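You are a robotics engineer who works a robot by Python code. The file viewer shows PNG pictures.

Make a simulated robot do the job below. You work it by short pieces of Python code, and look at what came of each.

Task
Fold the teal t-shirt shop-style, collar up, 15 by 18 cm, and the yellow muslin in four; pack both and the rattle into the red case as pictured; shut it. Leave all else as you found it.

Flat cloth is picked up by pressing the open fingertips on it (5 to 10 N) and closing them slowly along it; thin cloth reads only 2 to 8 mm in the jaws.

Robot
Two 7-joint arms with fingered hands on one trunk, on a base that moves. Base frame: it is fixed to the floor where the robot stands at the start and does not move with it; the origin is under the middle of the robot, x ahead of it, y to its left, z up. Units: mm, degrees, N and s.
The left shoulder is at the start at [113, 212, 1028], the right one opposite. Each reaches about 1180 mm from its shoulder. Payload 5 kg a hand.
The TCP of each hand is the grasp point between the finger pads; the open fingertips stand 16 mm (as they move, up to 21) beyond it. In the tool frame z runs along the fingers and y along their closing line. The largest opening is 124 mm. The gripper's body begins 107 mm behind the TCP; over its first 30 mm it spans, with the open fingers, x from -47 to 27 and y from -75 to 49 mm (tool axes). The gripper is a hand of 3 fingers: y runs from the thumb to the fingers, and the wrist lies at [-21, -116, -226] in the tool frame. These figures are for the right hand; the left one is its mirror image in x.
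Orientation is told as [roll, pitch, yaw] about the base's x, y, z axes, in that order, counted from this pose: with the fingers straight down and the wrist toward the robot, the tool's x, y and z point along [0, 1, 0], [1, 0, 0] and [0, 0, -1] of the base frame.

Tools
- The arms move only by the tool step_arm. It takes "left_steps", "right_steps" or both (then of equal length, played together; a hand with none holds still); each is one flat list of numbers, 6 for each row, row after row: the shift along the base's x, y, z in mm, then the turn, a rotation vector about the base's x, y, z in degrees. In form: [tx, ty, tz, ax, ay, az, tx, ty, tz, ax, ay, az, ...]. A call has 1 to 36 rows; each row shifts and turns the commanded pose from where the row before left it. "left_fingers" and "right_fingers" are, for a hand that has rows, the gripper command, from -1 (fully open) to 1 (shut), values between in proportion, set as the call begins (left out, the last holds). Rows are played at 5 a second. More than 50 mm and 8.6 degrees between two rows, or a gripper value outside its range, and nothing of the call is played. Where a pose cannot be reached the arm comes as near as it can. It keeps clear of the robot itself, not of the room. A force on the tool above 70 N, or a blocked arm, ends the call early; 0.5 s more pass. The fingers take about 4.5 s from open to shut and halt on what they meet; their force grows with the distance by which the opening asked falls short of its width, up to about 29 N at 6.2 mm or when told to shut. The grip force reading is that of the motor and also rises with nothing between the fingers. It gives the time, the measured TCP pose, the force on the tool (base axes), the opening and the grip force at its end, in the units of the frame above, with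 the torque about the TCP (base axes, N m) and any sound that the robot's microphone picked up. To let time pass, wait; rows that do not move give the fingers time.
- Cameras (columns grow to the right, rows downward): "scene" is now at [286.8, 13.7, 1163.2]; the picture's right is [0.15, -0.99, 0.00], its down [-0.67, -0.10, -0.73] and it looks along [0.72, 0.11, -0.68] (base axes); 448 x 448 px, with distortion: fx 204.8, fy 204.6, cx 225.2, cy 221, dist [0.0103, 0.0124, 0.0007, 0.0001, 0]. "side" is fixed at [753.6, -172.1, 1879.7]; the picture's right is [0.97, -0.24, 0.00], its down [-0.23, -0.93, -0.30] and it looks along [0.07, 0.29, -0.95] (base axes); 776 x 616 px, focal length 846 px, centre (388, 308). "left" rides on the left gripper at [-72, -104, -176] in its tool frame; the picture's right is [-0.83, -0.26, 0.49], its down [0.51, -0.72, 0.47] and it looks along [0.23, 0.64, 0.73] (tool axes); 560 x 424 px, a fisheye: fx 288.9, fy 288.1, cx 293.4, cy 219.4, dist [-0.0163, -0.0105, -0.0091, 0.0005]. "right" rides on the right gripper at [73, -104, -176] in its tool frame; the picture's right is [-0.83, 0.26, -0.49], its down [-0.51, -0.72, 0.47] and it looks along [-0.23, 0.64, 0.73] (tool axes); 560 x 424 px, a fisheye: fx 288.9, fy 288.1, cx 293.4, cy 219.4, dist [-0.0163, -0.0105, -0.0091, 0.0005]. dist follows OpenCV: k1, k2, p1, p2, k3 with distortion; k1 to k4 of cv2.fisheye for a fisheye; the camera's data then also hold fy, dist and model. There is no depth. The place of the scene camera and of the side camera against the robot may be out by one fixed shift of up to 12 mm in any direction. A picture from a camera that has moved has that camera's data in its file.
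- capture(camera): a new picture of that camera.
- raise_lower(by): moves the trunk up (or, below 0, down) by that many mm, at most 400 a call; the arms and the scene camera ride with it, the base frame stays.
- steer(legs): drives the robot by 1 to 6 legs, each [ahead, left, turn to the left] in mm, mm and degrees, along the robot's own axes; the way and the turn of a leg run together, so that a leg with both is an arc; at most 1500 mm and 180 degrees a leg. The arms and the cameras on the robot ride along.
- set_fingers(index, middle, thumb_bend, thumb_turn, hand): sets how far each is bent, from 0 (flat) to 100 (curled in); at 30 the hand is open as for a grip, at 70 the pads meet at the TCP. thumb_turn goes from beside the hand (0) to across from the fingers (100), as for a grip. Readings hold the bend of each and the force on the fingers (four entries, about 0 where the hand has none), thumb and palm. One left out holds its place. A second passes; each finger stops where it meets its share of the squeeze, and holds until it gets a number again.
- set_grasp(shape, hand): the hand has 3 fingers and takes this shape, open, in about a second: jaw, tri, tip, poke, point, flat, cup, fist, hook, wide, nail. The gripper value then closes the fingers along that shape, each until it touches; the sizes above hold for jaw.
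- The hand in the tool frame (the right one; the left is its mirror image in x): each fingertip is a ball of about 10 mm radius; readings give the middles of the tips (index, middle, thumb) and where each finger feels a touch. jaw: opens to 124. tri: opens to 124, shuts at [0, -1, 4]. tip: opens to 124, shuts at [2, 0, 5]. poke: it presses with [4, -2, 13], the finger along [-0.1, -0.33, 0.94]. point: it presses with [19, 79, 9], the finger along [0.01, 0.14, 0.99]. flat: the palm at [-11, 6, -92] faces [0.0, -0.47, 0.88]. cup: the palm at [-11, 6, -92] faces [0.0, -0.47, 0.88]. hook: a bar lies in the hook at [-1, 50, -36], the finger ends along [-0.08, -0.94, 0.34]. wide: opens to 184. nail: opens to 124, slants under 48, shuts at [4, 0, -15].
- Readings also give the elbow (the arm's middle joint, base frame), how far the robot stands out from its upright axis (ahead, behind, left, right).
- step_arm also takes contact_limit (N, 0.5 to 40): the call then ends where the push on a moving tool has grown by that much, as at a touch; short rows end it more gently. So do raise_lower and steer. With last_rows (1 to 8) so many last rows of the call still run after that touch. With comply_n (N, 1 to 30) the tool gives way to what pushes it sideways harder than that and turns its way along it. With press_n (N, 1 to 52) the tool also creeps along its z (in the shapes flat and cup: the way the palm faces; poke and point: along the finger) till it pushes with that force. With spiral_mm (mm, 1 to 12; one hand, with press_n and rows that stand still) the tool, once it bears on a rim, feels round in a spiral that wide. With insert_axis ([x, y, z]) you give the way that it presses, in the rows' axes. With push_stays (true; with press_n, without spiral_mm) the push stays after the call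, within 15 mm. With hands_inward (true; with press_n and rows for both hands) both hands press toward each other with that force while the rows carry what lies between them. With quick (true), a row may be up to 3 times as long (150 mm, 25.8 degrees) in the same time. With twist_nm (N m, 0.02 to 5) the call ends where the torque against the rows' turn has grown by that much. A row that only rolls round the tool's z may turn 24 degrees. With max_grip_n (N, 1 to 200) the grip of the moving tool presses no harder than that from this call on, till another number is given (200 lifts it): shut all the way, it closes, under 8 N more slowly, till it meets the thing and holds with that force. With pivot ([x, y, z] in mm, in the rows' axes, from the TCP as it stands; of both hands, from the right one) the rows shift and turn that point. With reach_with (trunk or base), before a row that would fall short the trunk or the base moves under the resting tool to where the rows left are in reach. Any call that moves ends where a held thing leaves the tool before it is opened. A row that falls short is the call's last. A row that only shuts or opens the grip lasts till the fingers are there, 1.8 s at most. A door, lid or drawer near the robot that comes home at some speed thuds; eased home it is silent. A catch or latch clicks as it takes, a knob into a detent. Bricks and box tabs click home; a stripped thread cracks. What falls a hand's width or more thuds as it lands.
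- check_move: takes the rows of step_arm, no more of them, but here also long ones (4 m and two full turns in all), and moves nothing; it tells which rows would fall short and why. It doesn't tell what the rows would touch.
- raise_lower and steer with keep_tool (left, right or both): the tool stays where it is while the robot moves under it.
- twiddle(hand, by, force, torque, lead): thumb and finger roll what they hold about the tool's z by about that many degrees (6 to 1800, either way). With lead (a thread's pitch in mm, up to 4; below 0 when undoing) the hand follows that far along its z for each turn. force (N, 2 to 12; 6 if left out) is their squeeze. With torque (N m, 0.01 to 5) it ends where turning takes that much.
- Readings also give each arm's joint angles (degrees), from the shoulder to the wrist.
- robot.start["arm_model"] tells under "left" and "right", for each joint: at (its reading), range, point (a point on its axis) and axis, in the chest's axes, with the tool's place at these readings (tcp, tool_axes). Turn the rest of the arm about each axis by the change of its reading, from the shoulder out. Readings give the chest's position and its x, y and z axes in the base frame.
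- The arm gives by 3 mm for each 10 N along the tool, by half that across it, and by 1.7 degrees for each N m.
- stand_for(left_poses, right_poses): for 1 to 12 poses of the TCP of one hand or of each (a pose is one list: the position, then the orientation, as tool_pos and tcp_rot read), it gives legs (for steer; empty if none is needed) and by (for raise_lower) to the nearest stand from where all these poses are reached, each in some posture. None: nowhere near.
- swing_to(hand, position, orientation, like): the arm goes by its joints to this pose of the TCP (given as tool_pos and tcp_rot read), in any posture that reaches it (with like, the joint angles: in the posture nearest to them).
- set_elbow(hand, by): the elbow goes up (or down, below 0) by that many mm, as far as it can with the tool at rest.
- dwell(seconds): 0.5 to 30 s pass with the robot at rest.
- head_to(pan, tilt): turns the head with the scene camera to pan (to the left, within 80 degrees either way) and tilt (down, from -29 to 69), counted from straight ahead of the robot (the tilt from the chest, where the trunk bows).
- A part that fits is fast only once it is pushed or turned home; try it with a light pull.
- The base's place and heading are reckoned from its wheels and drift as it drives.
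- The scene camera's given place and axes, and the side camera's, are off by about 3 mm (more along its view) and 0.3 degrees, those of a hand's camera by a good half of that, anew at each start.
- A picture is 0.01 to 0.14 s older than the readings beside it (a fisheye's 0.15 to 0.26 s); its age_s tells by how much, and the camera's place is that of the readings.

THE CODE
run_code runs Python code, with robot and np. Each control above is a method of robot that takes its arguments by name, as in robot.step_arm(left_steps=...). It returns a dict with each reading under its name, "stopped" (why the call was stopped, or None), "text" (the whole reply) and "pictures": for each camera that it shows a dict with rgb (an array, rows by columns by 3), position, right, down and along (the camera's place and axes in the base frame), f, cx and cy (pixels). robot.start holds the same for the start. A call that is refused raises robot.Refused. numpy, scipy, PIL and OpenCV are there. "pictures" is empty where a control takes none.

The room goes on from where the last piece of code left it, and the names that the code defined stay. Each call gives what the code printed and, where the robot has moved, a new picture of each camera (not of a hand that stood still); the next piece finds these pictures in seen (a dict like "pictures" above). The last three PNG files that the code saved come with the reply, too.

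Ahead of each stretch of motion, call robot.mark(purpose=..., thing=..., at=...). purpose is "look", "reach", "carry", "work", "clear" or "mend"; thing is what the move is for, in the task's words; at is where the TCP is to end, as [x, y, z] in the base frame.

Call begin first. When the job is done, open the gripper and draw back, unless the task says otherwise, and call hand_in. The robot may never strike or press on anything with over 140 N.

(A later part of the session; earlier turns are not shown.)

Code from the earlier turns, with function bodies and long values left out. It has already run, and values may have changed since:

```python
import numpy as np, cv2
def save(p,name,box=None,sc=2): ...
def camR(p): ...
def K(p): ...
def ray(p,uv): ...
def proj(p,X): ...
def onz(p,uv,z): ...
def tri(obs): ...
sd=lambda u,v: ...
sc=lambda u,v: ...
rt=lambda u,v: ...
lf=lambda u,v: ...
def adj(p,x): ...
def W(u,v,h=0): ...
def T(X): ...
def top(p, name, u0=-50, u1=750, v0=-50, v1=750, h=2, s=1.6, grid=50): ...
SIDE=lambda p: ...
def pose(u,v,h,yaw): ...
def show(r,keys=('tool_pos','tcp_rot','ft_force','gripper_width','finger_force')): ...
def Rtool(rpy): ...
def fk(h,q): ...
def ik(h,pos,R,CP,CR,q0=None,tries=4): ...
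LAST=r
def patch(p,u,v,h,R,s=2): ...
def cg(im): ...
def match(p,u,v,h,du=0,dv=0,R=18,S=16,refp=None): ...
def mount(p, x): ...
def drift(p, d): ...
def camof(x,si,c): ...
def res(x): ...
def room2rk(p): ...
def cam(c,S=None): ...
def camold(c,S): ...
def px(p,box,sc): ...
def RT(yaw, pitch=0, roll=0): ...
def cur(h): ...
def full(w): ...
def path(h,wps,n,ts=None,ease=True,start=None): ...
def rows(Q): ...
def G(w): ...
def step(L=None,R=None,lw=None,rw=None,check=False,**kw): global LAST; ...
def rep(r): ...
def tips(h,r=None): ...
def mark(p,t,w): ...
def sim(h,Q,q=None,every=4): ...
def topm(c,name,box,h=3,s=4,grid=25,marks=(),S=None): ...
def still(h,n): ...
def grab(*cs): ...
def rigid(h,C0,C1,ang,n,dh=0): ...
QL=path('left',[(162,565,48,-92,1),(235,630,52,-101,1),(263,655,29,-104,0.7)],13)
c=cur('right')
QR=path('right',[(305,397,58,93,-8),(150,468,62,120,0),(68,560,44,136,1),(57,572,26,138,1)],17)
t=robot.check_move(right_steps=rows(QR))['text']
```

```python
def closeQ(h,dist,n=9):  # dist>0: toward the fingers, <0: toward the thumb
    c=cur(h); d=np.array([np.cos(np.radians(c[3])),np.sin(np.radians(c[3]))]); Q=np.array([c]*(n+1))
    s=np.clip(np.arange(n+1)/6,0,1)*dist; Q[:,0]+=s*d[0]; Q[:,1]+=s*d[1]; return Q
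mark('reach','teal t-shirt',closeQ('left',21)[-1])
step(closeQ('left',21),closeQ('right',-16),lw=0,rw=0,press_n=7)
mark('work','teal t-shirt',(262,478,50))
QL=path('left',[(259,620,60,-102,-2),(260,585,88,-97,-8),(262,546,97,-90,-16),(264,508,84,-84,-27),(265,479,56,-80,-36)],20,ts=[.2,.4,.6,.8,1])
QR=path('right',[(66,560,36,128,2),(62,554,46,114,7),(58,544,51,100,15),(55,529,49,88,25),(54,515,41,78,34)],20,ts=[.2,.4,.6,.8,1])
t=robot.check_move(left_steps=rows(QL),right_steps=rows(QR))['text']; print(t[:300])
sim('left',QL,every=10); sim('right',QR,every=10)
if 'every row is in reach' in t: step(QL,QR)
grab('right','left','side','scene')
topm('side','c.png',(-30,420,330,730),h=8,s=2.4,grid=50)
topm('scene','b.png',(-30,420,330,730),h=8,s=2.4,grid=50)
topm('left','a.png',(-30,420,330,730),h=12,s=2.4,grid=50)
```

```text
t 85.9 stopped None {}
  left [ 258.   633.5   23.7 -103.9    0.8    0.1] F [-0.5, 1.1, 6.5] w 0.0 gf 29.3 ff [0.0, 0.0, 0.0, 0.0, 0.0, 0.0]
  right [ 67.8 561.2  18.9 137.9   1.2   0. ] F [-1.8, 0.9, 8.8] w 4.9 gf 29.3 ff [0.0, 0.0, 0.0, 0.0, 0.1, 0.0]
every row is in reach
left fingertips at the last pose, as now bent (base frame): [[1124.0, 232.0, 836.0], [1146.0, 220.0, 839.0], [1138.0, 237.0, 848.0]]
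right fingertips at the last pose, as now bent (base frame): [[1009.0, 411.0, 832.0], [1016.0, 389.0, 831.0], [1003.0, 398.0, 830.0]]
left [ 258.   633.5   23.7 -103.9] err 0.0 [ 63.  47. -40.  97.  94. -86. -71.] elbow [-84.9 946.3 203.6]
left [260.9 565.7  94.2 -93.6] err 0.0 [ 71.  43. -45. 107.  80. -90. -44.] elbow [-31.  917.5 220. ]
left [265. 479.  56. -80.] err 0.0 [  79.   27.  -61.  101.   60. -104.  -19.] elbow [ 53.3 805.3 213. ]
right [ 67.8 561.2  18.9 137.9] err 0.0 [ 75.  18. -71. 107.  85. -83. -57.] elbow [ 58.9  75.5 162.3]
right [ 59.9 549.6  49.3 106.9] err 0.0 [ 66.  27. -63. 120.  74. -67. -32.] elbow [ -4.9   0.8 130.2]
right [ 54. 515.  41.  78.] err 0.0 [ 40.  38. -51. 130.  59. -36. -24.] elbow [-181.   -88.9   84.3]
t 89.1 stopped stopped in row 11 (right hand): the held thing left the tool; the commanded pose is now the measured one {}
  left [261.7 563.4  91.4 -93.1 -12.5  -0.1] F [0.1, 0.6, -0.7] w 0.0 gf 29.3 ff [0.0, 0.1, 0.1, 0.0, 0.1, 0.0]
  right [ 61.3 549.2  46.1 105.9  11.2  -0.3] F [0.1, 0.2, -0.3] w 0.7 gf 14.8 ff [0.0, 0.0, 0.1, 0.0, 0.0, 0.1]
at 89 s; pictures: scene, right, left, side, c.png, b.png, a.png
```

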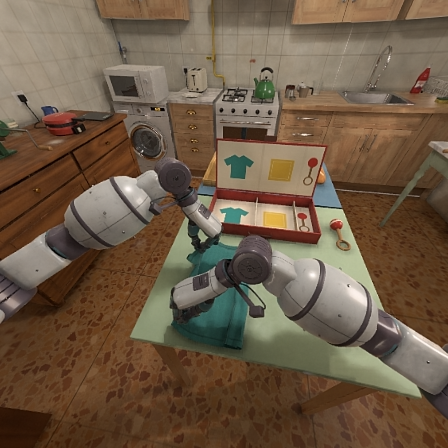

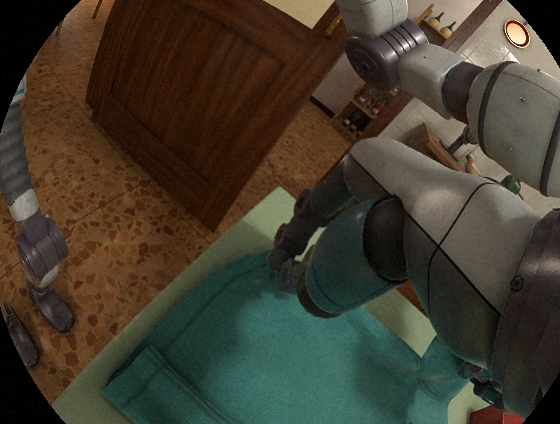

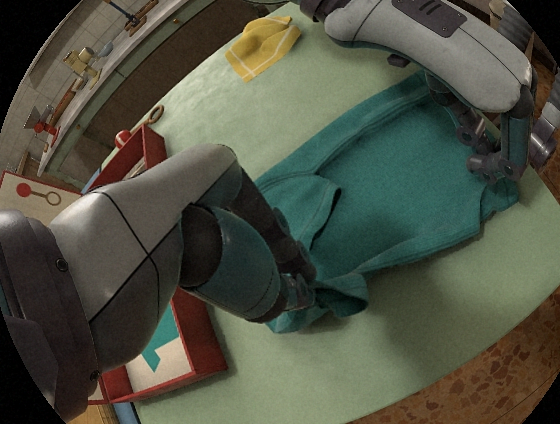

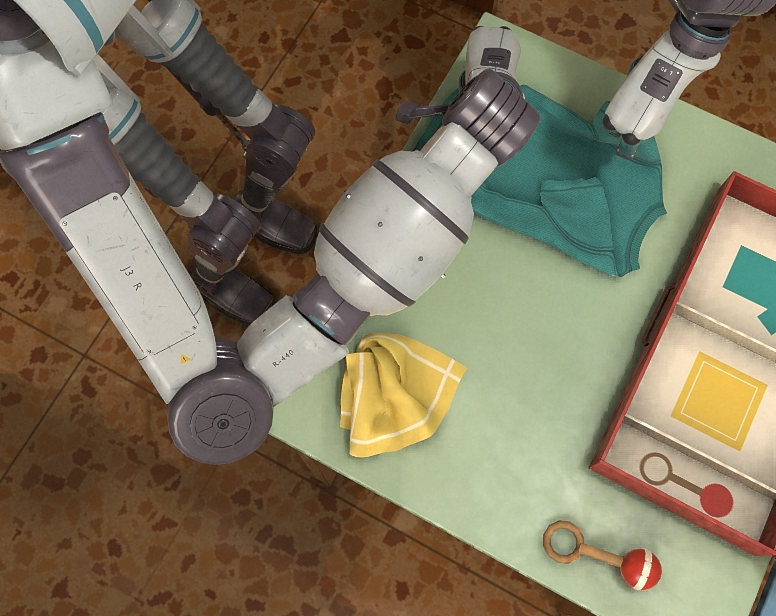

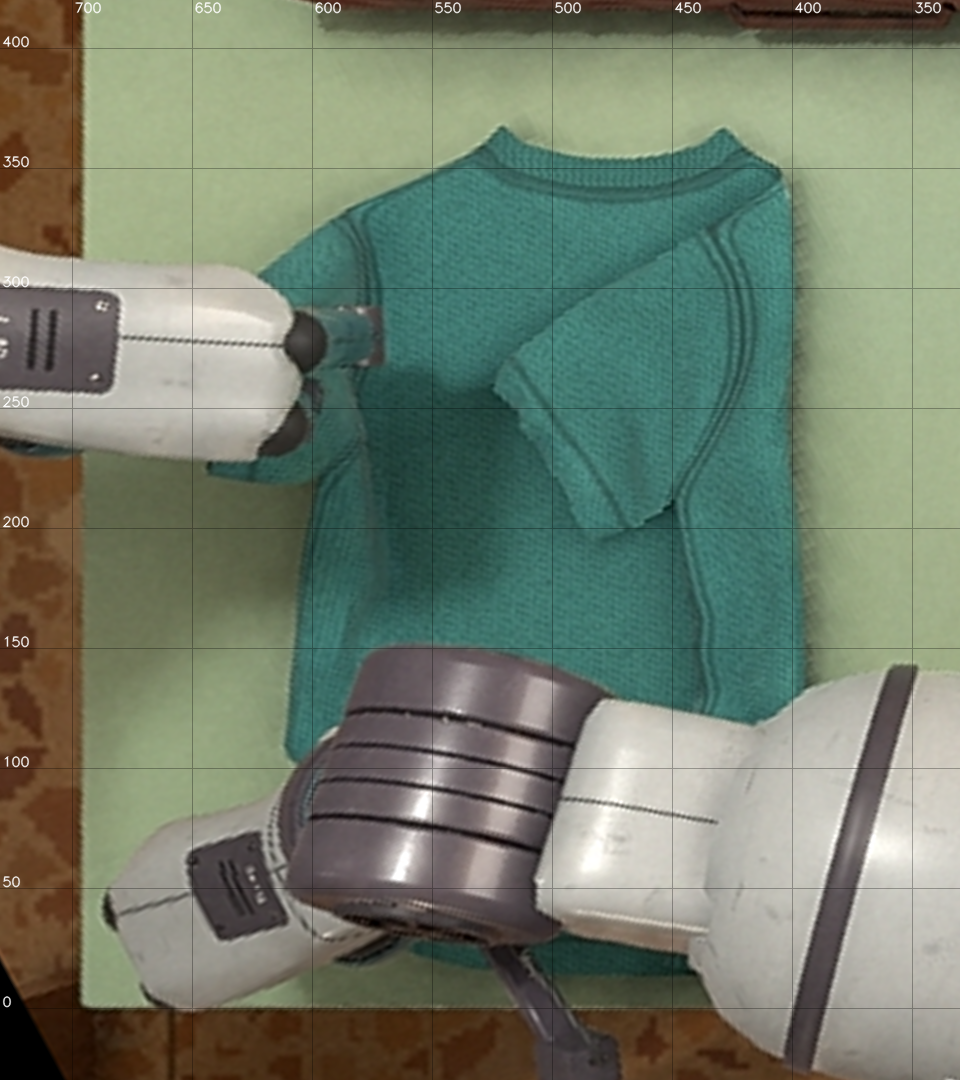

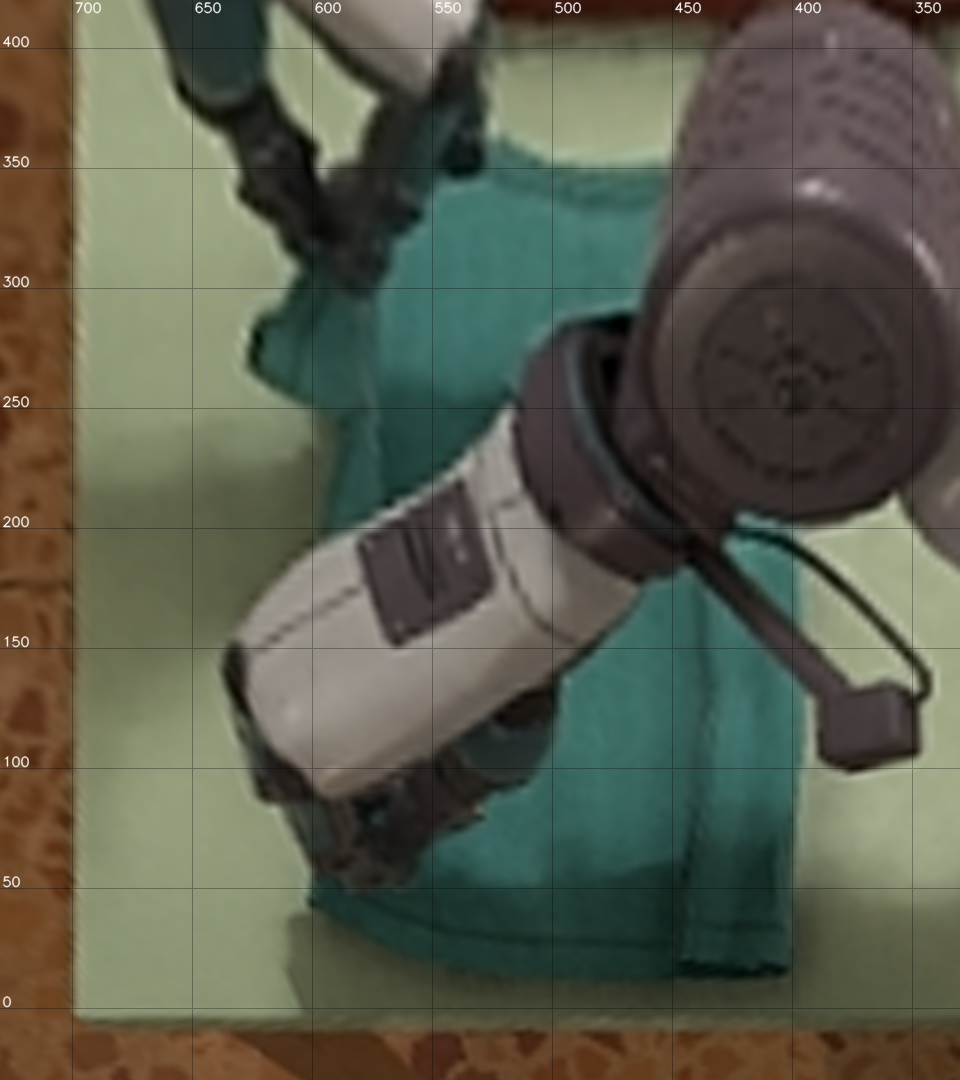

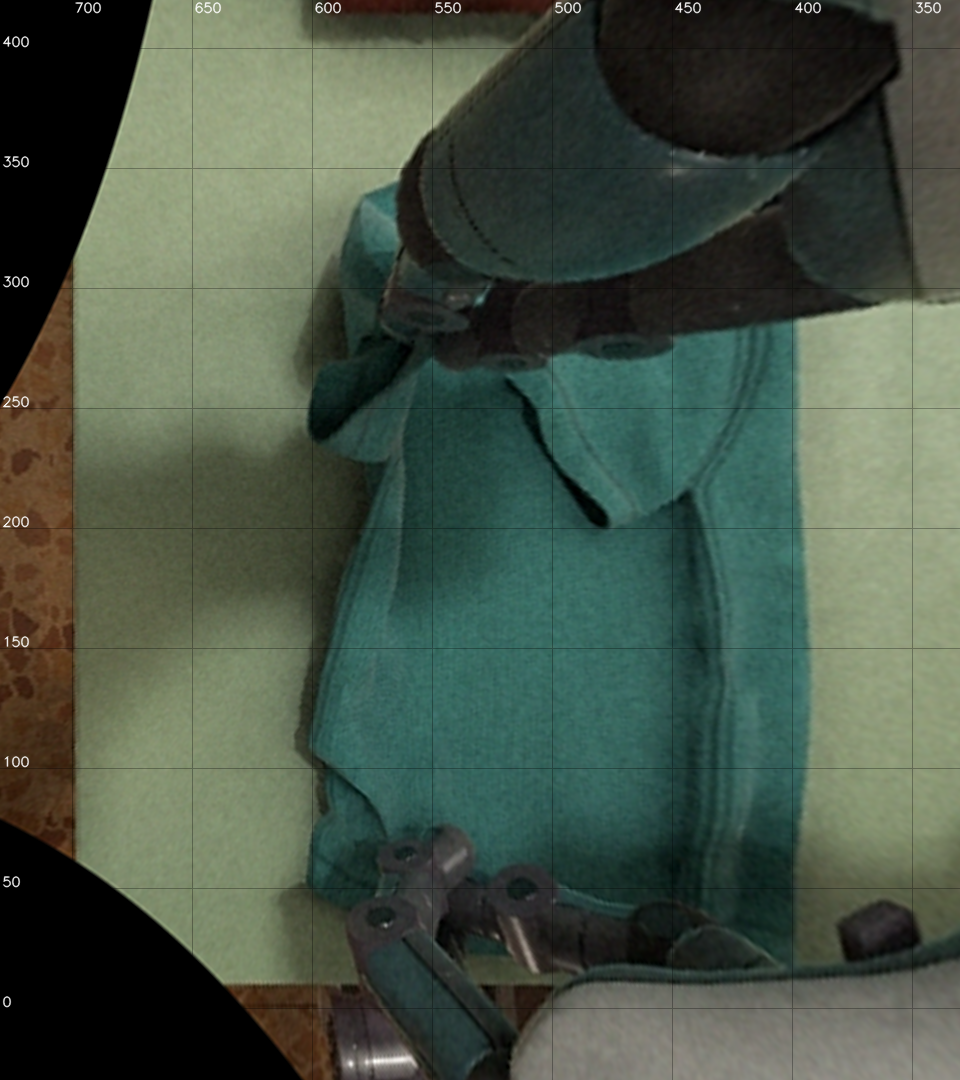

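```python
save(seen['left'],'a.png',(400,100,560,280),6)
save(seen['right'],'b.png',(180,170,440,400),4)
print(LAST['right_fingertips'],LAST['right_elbow'],T(LAST['right_elbow']))
```

```text
[[11.9, 10.1, 5.0], [-15.4, 0.4, 1.5], [1.7, 1.6, -1.2]] [600.0, 66.9, 919.9] [ -9.4  -3.3 127.7]
at 89 s; pictures: a.png, b.png
```

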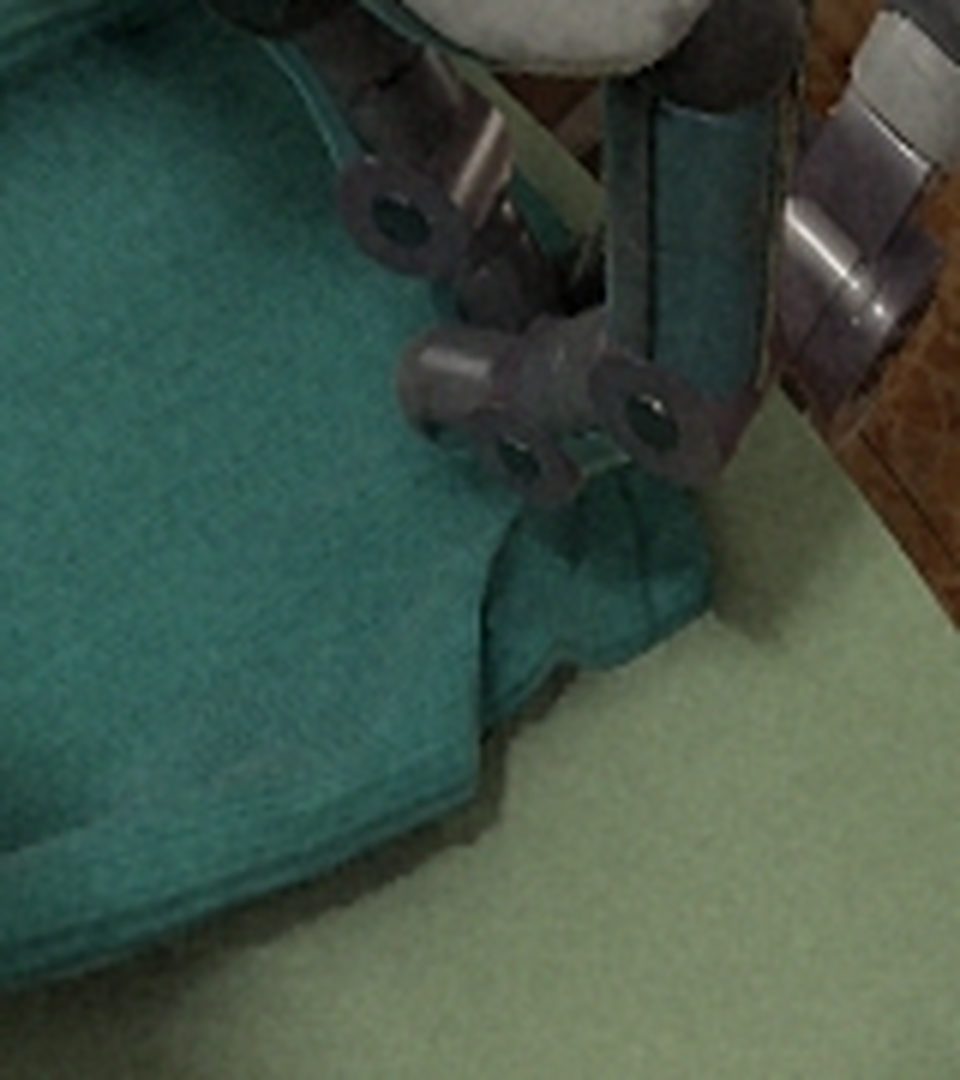

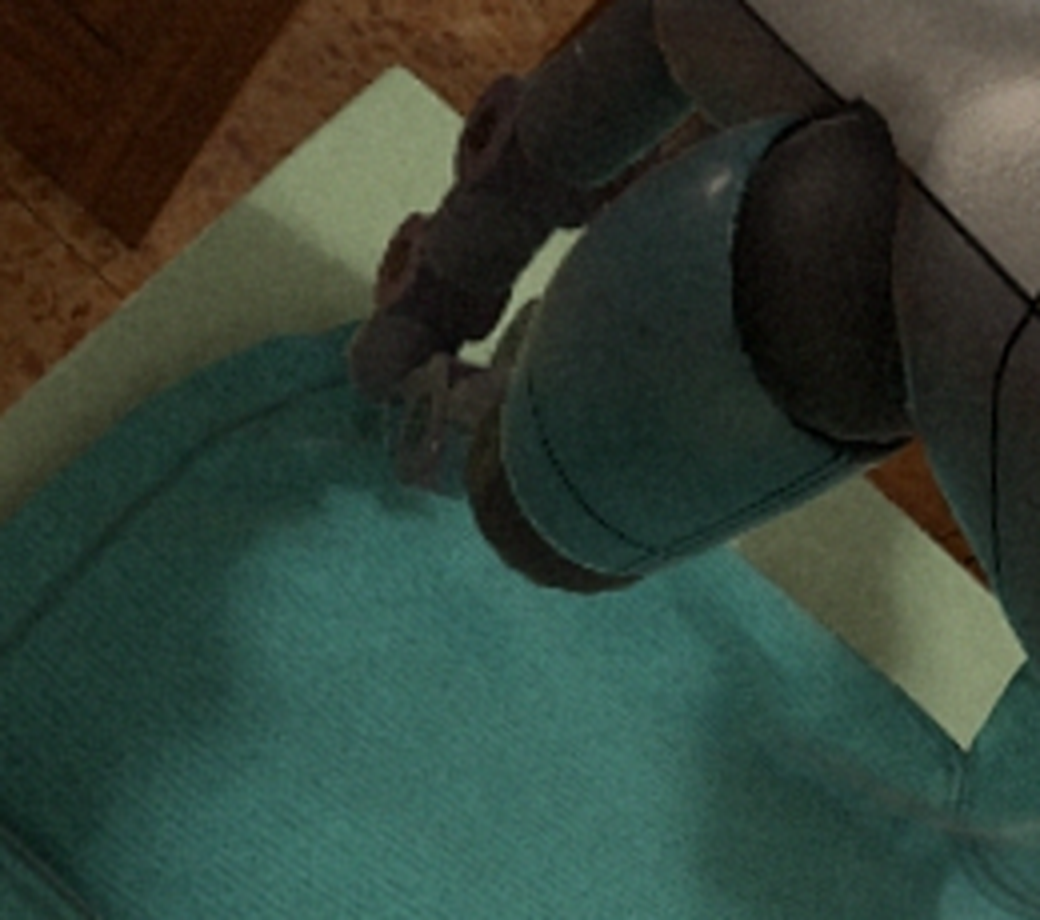

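```python
mark('mend','teal t-shirt',(68,576,22))
QR=path('right',[(64,562,50,114,5),(68,576,44,122,1)],9)
step(None,QR,rw=32,max_grip_n=12); print(LAST['right_fingertips'])
grab('right','left'); topm('right','a.png',(-30,170,480,680),h=6,s=5,marks=tips('right')); topm('left','b.png',(-30,170,480,680),h=7,s=5,marks=tips('right'))
```

```text
t 91.4 stopped None {}
  left [261.7 562.9  91.4 -93.2 -12.4  -0.1] F [0.0, 0.1, -0.5] w 0.0 gf 28.8 ff [0.0, 0.0, 0.0, 0.1, 0.0, 0.1]
  right [ 68.3 575.9  44.6 122.    1.    0.2] F [0.1, -0.1, -0.5] w 32.1 gf 0.1 ff [0.0, 0.1, 0.0, 0.0, 0.0, 0.1]
[[9.3, 25.2, 4.2], [-15.7, 26.6, 5.4], [-0.1, -27.5, 4.2]]
at 91 s; pictures: scene, right, side, a.png, b.png
```

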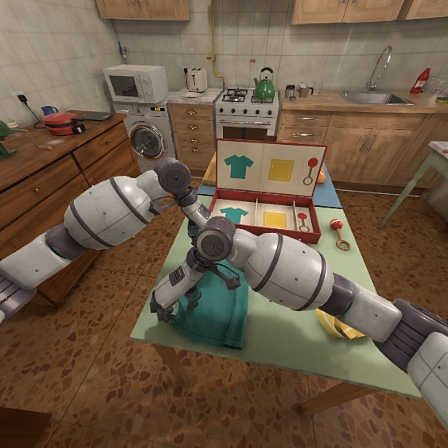

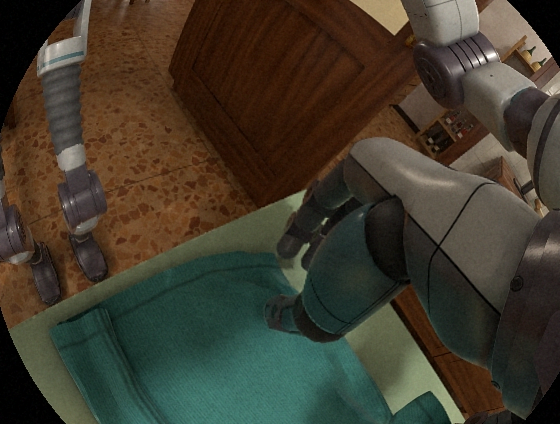

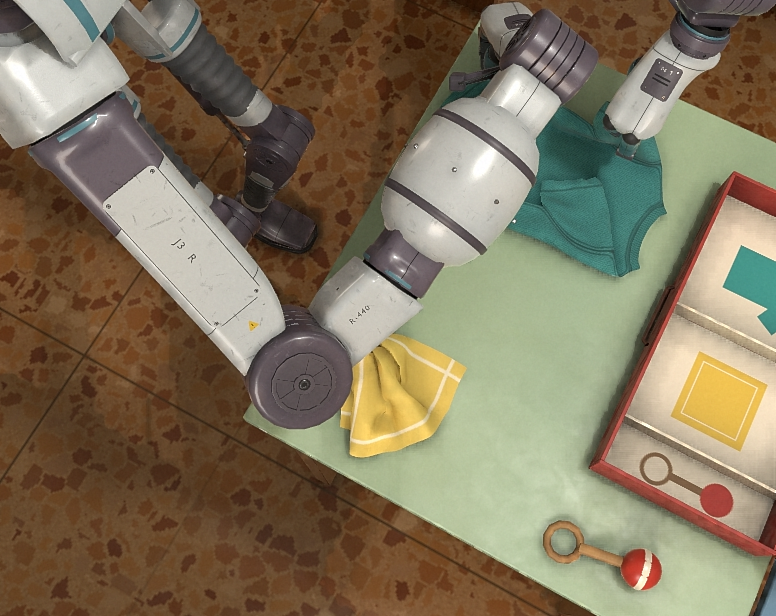

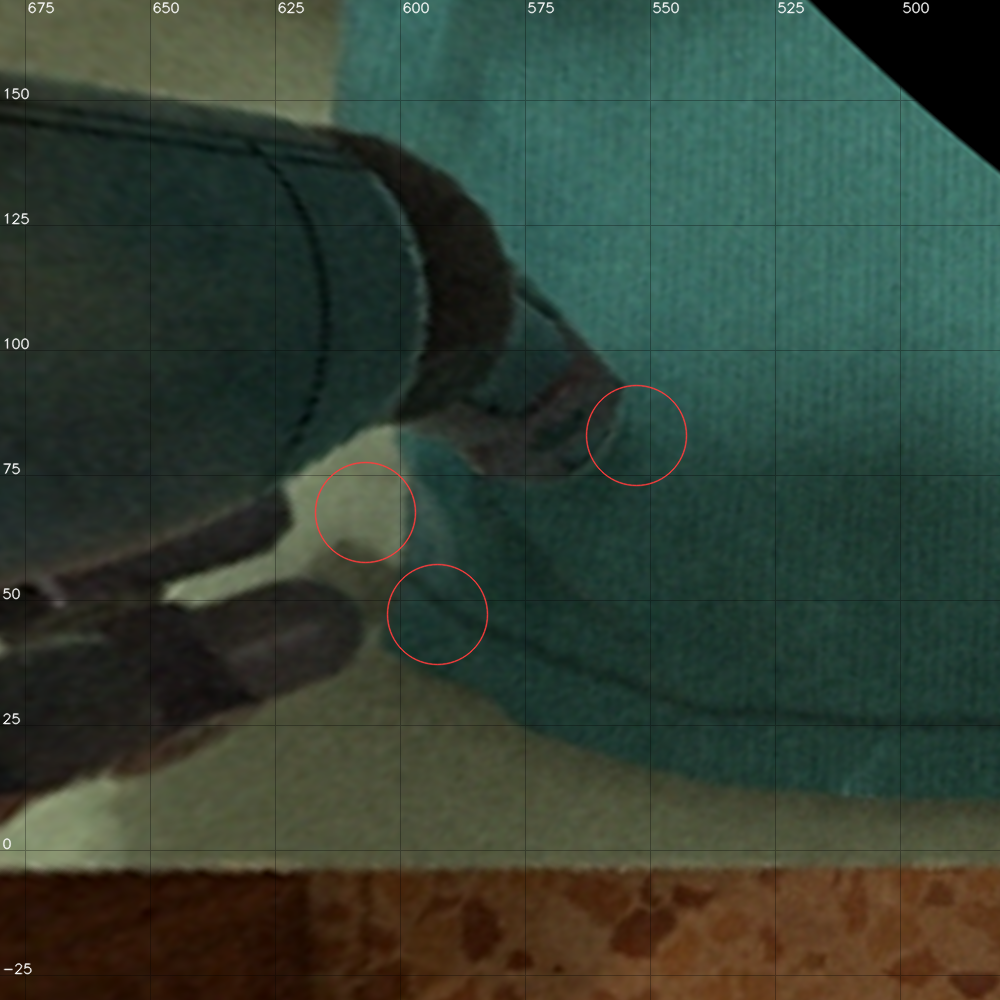

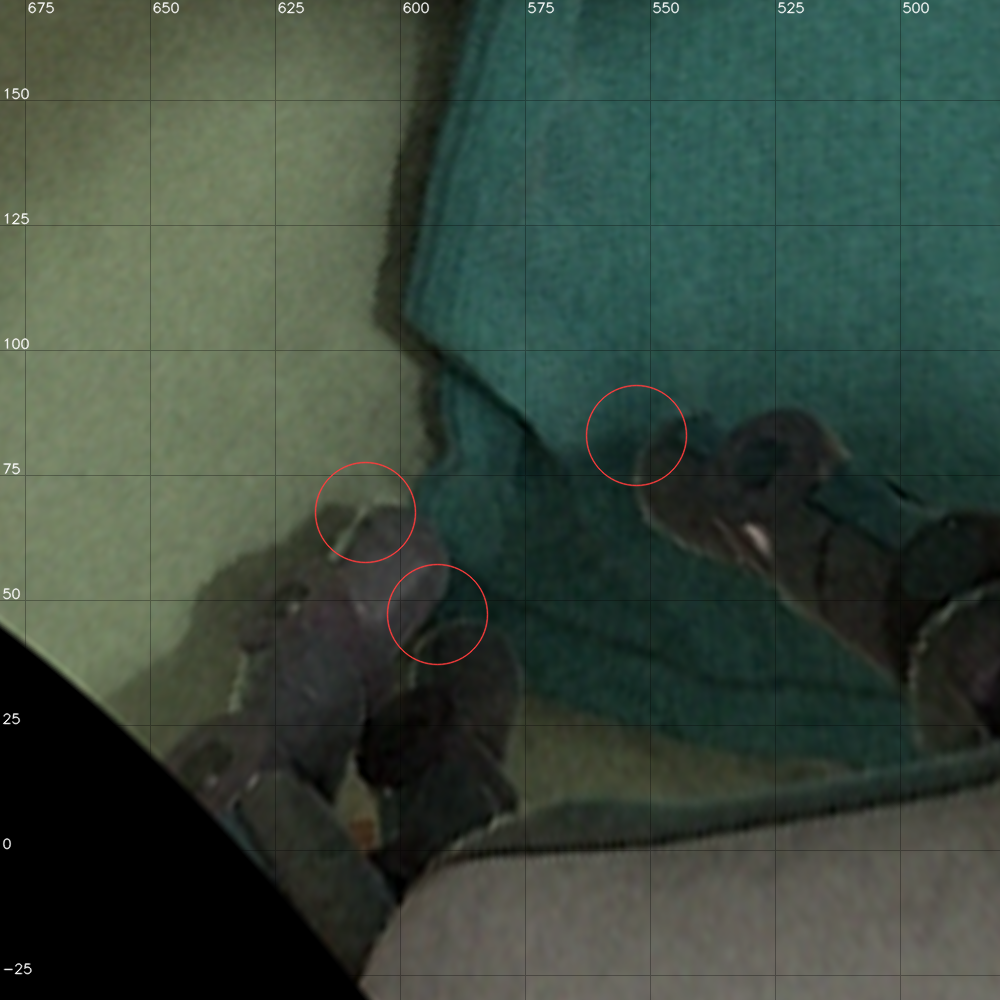

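```python
QR=path('right',[(67,575,25,122,0.5)],4); step(None,QR)
r=step(None,still('right',5),press_n=6); print(tips('right'),r['right_moment'])
r=step(None,closeQ('right',-12),rw=0,press_n=6); print(r['right_fingertips'])
QR=path('right',[(68,563,36,118,3),(58,558,47,108,10)],7); r=step(None,QR); print(r['right_fingertips'])
grab('right','left'); save(seen['left'],'a.png',(360,100,560,320),5); save(seen['right'],'b.png',(180,170,440,400),4)
```

```text
t 92.5 stopped None {}
  left [261.7 562.8  91.3 -93.2 -12.4  -0.1] F [-0.1, 0.1, -0.5] w 0.0 gf 29.0 ff [0.1, 0.0, 0.0, 0.0, 0.1, 0.0]
  right [ 66.5 574.2  24.5 121.9   0.9  -0.2] F [0.0, -0.1, 0.0] w 32.1 gf 0.1 ff [0.0, 0.1, 0.0, 0.1, 0.0, 0.0]
t 93.7 stopped None {}
  left [261.3 562.7  91.3 -93.2 -12.4  -0.1] F [-0.2, 0.1, -0.5] w 0.0 gf 29.0 ff [0.0, 0.0, 0.0, 0.0, 0.1, 0.0]
  right [ 66.4 574.7  20.8 122.    0.7  -0.3] F [-0.7, 0.0, 6.7] w 32.1 gf 0.0 ff [0.0, 0.0, 0.0, 0.1, 0.0, 0.0]
[[ 45.1 591.1  16.8]
 [ 65.6 605.6  15.8]
 [ 81.1 551.4  16.2]] [-0.15, -0.01, -0.02]
t 95.9 stopped None {}
  left [261.4 562.7  91.4 -93.2 -12.4  -0.1] F [-0.1, 0.0, -0.6] w 0.0 gf 29.1 ff [0.0, 0.1, 0.0, 0.1, 0.1, 0.0]
  right [ 73.1 564.5  21.8 121.9   0.8  -0.3] F [-0.1, 0.2, 4.0] w 0.0 gf 11.5 ff [0.1, 0.0, 0.0, 0.0, 0.0, 0.0]
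[[8.5, 7.8, 6.0], [-15.5, 5.0, 5.8], [0.5, -11.2, 4.5]]
t 97.7 stopped None {}
  left [261.5 562.6  91.5 -93.2 -12.4  -0.1] F [-0.4, 0.0, -0.6] w 0.0 gf 29.2 ff [0.0, 0.1, 0.1, 0.1, 0.0, 0.0]
  right [ 58.5 557.5  44.7 108.1   9.5  -0.1] F [0.3, -0.2, -0.3] w 0.0 gf 12.0 ff [0.0, 0.0, 0.1, 0.0, 0.0, 0.1]
[[8.5, 7.8, 6.0], [-15.5, 5.0, 5.8], [0.1, -11.2, 4.6]]
at 98 s; pictures: scene, right, side, a.png, b.png
```

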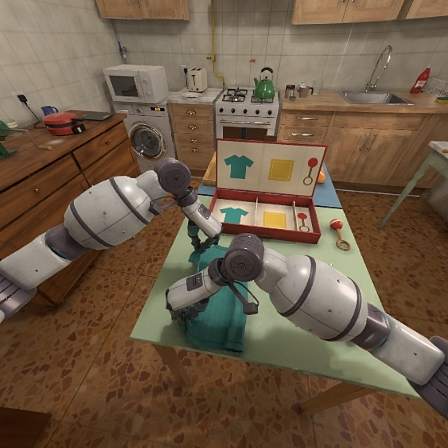

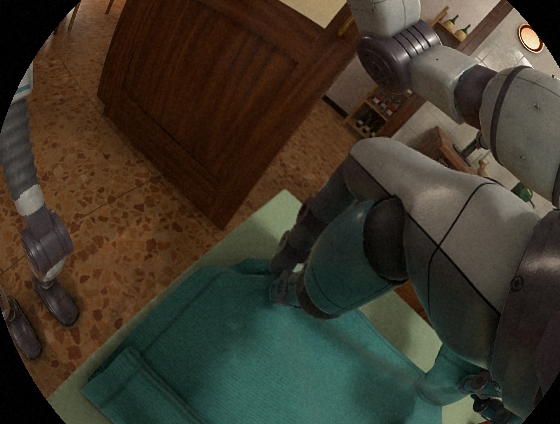

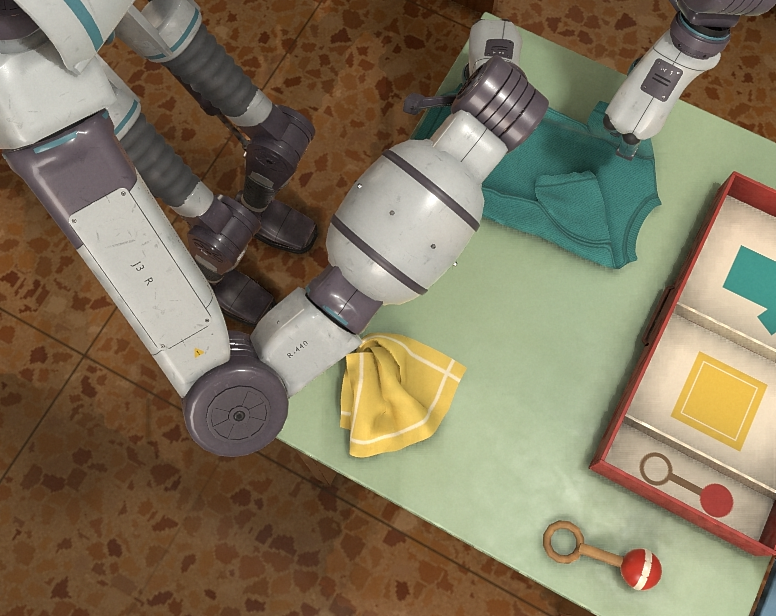

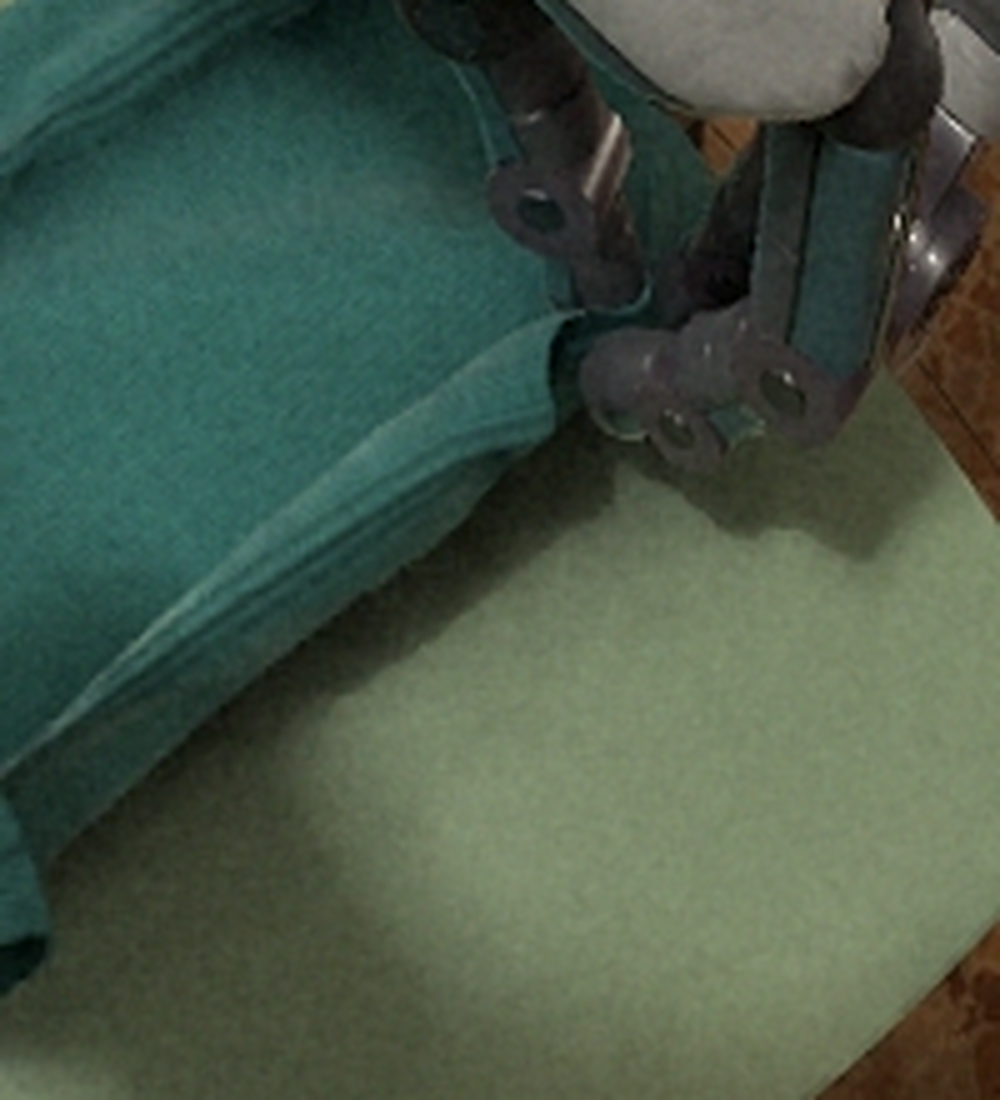

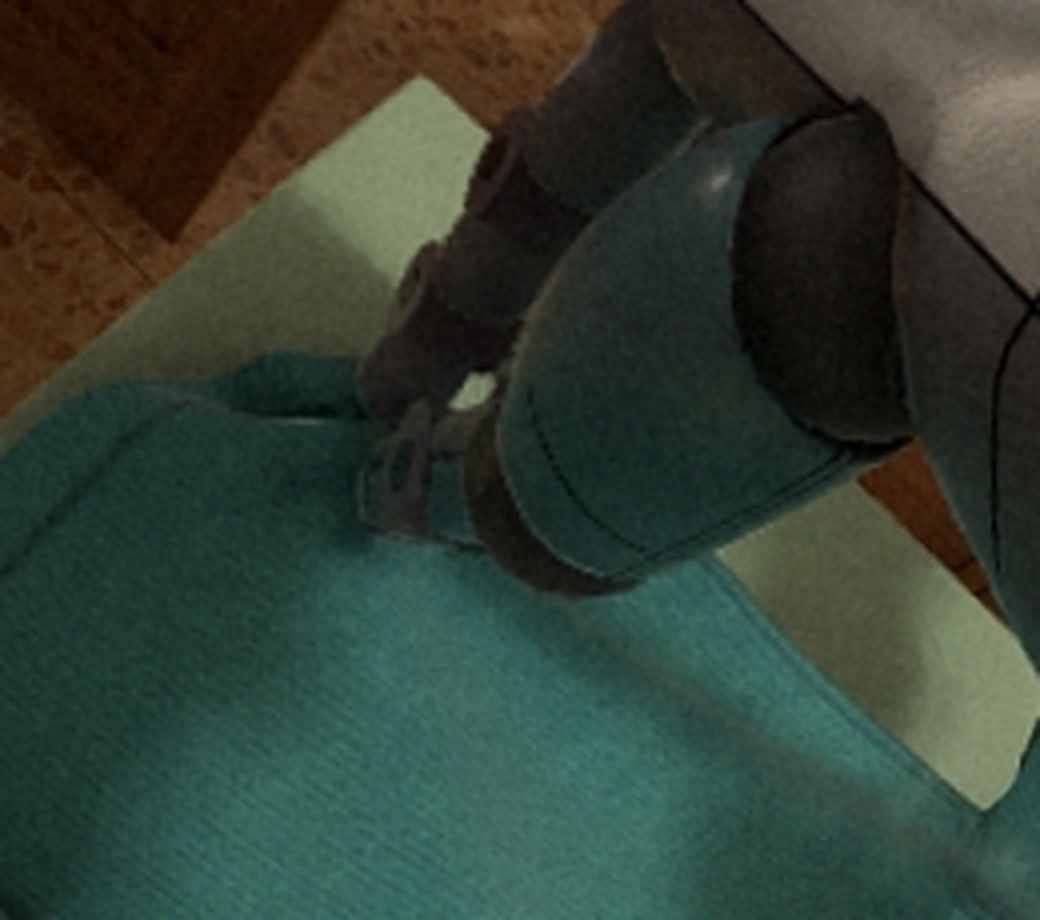

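```python
topm('side','c.png',(-30,420,330,730),h=6,s=2.4,grid=50)
topm('scene','b.png',(-30,420,330,730),h=6,s=2.4,grid=50)
topm('left','a.png',(-30,420,330,730),h=8,s=2.4,grid=50)
```

```text
at 98 s; pictures: c.png, b.png, a.png
```

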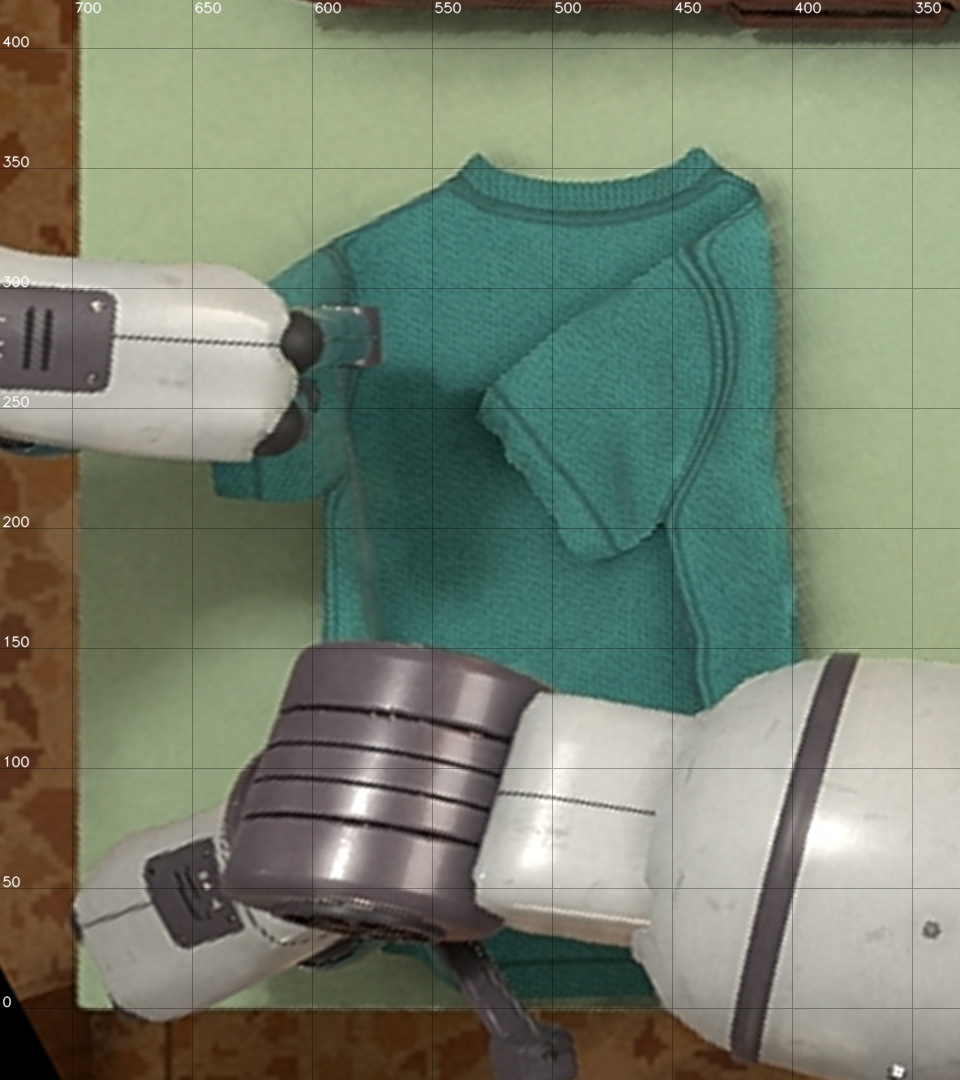

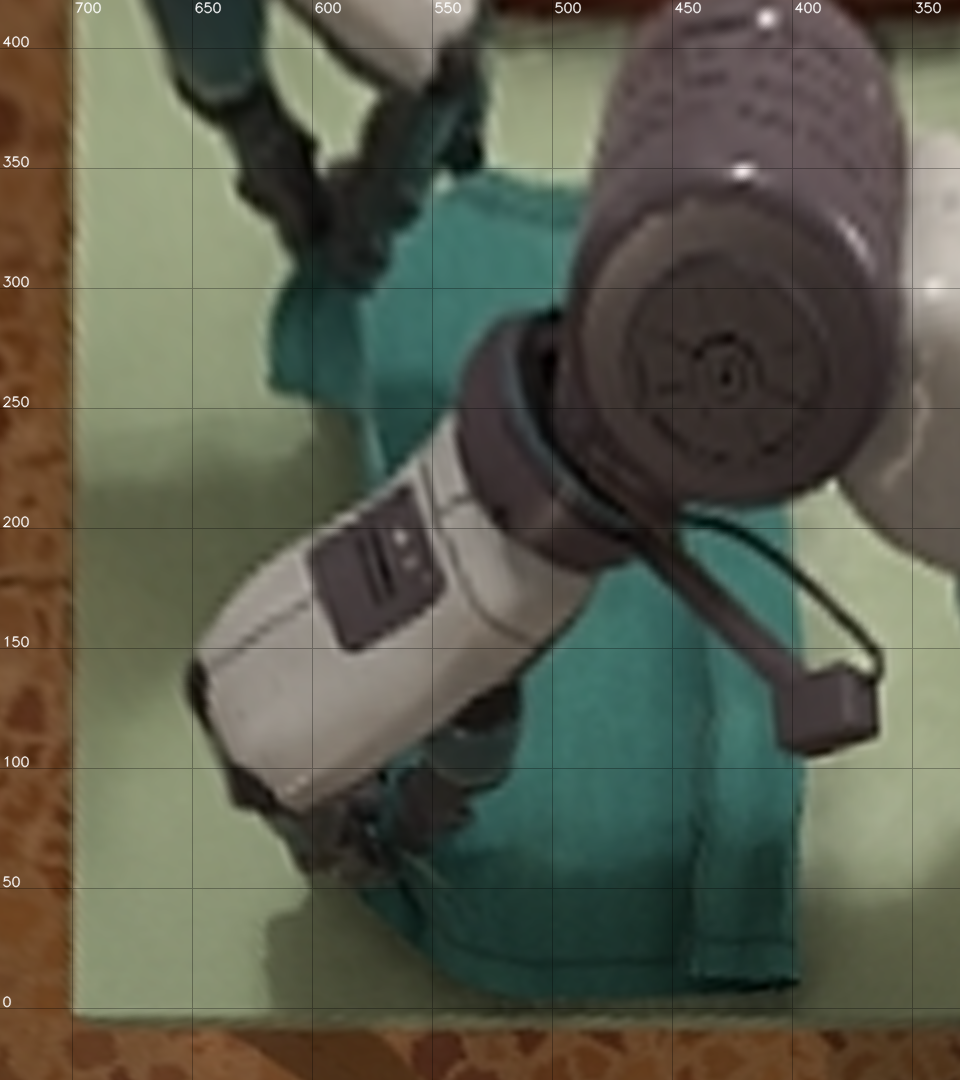

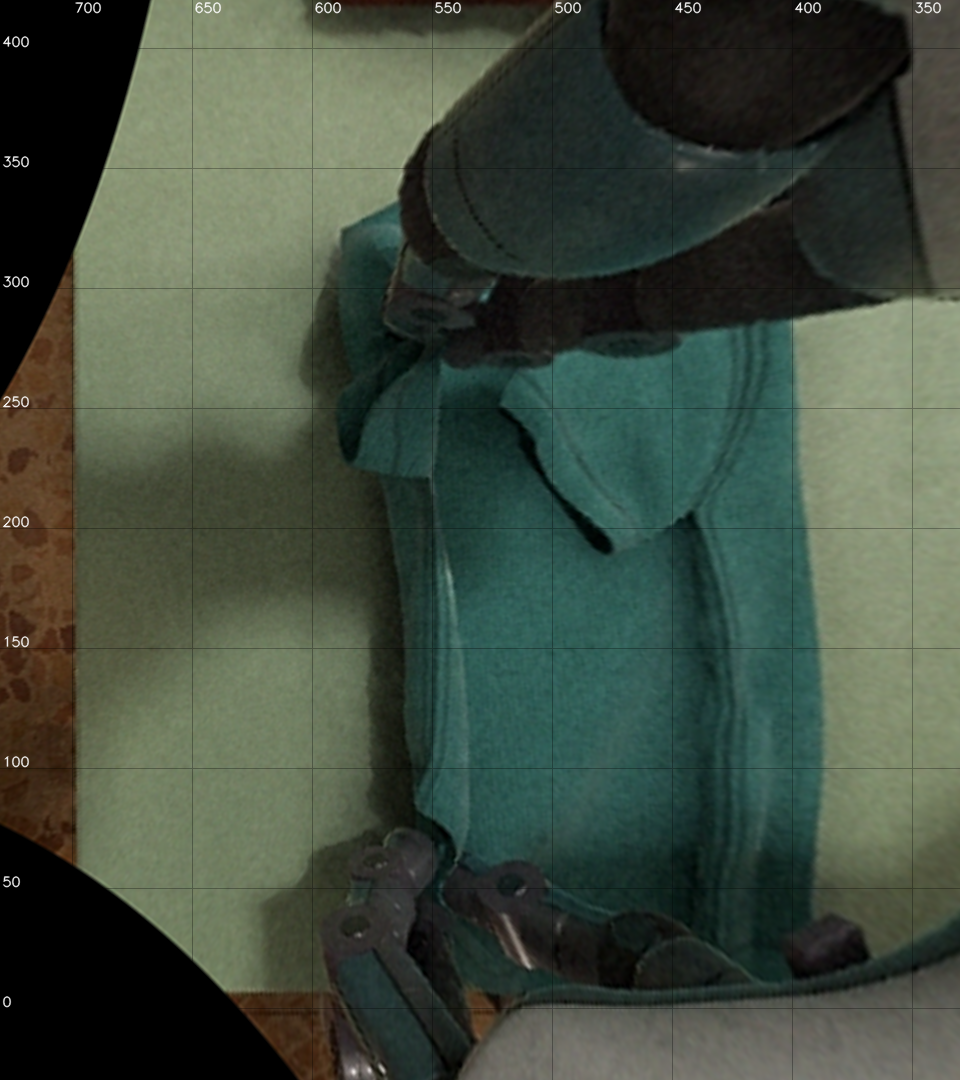

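```python
mark('work','teal t-shirt',(246,490,56))
QL=path('left',[(252,540,92,-88,-20),(247,512,80,-84,-29),(246,490,56,-80,-36)],13)
QR=path('right',[(52,545,50,98,16),(46,530,47,88,23),(43,519,41,80,29)],13)
step(QL,QR); print(T(LAST['right_elbow']))
grab('right','left','side','scene')
topm('side','c.png',(-30,420,330,730),h=8,s=2.4,grid=50)
topm('scene','b.png',(-30,420,330,730),h=8,s=2.4,grid=50)
topm('left','a.png',(-30,420,330,730),h=12,s=2.4,grid=50)
```

```text
t 101.2 stopped None {}
  left [246.7 489.9  56.3 -80.1 -36.2  -0.2] F [-0.1, 0.2, 0.0] w 0.0 gf 29.2 ff [0.0, 0.0, 0.0, 0.0, 0.0, 0.0]
  right [ 43.6 519.6  40.9  80.1  29.2   0.2] F [0.2, -0.2, -0.5] w 0.0 gf 12.1 ff [0.1, 0.1, 0.0, 0.0, 0.0, 0.0]
[-160.7  -80.7   84.8]
at 101 s; pictures: scene, right, left, side, c.png, b.png, a.png
```

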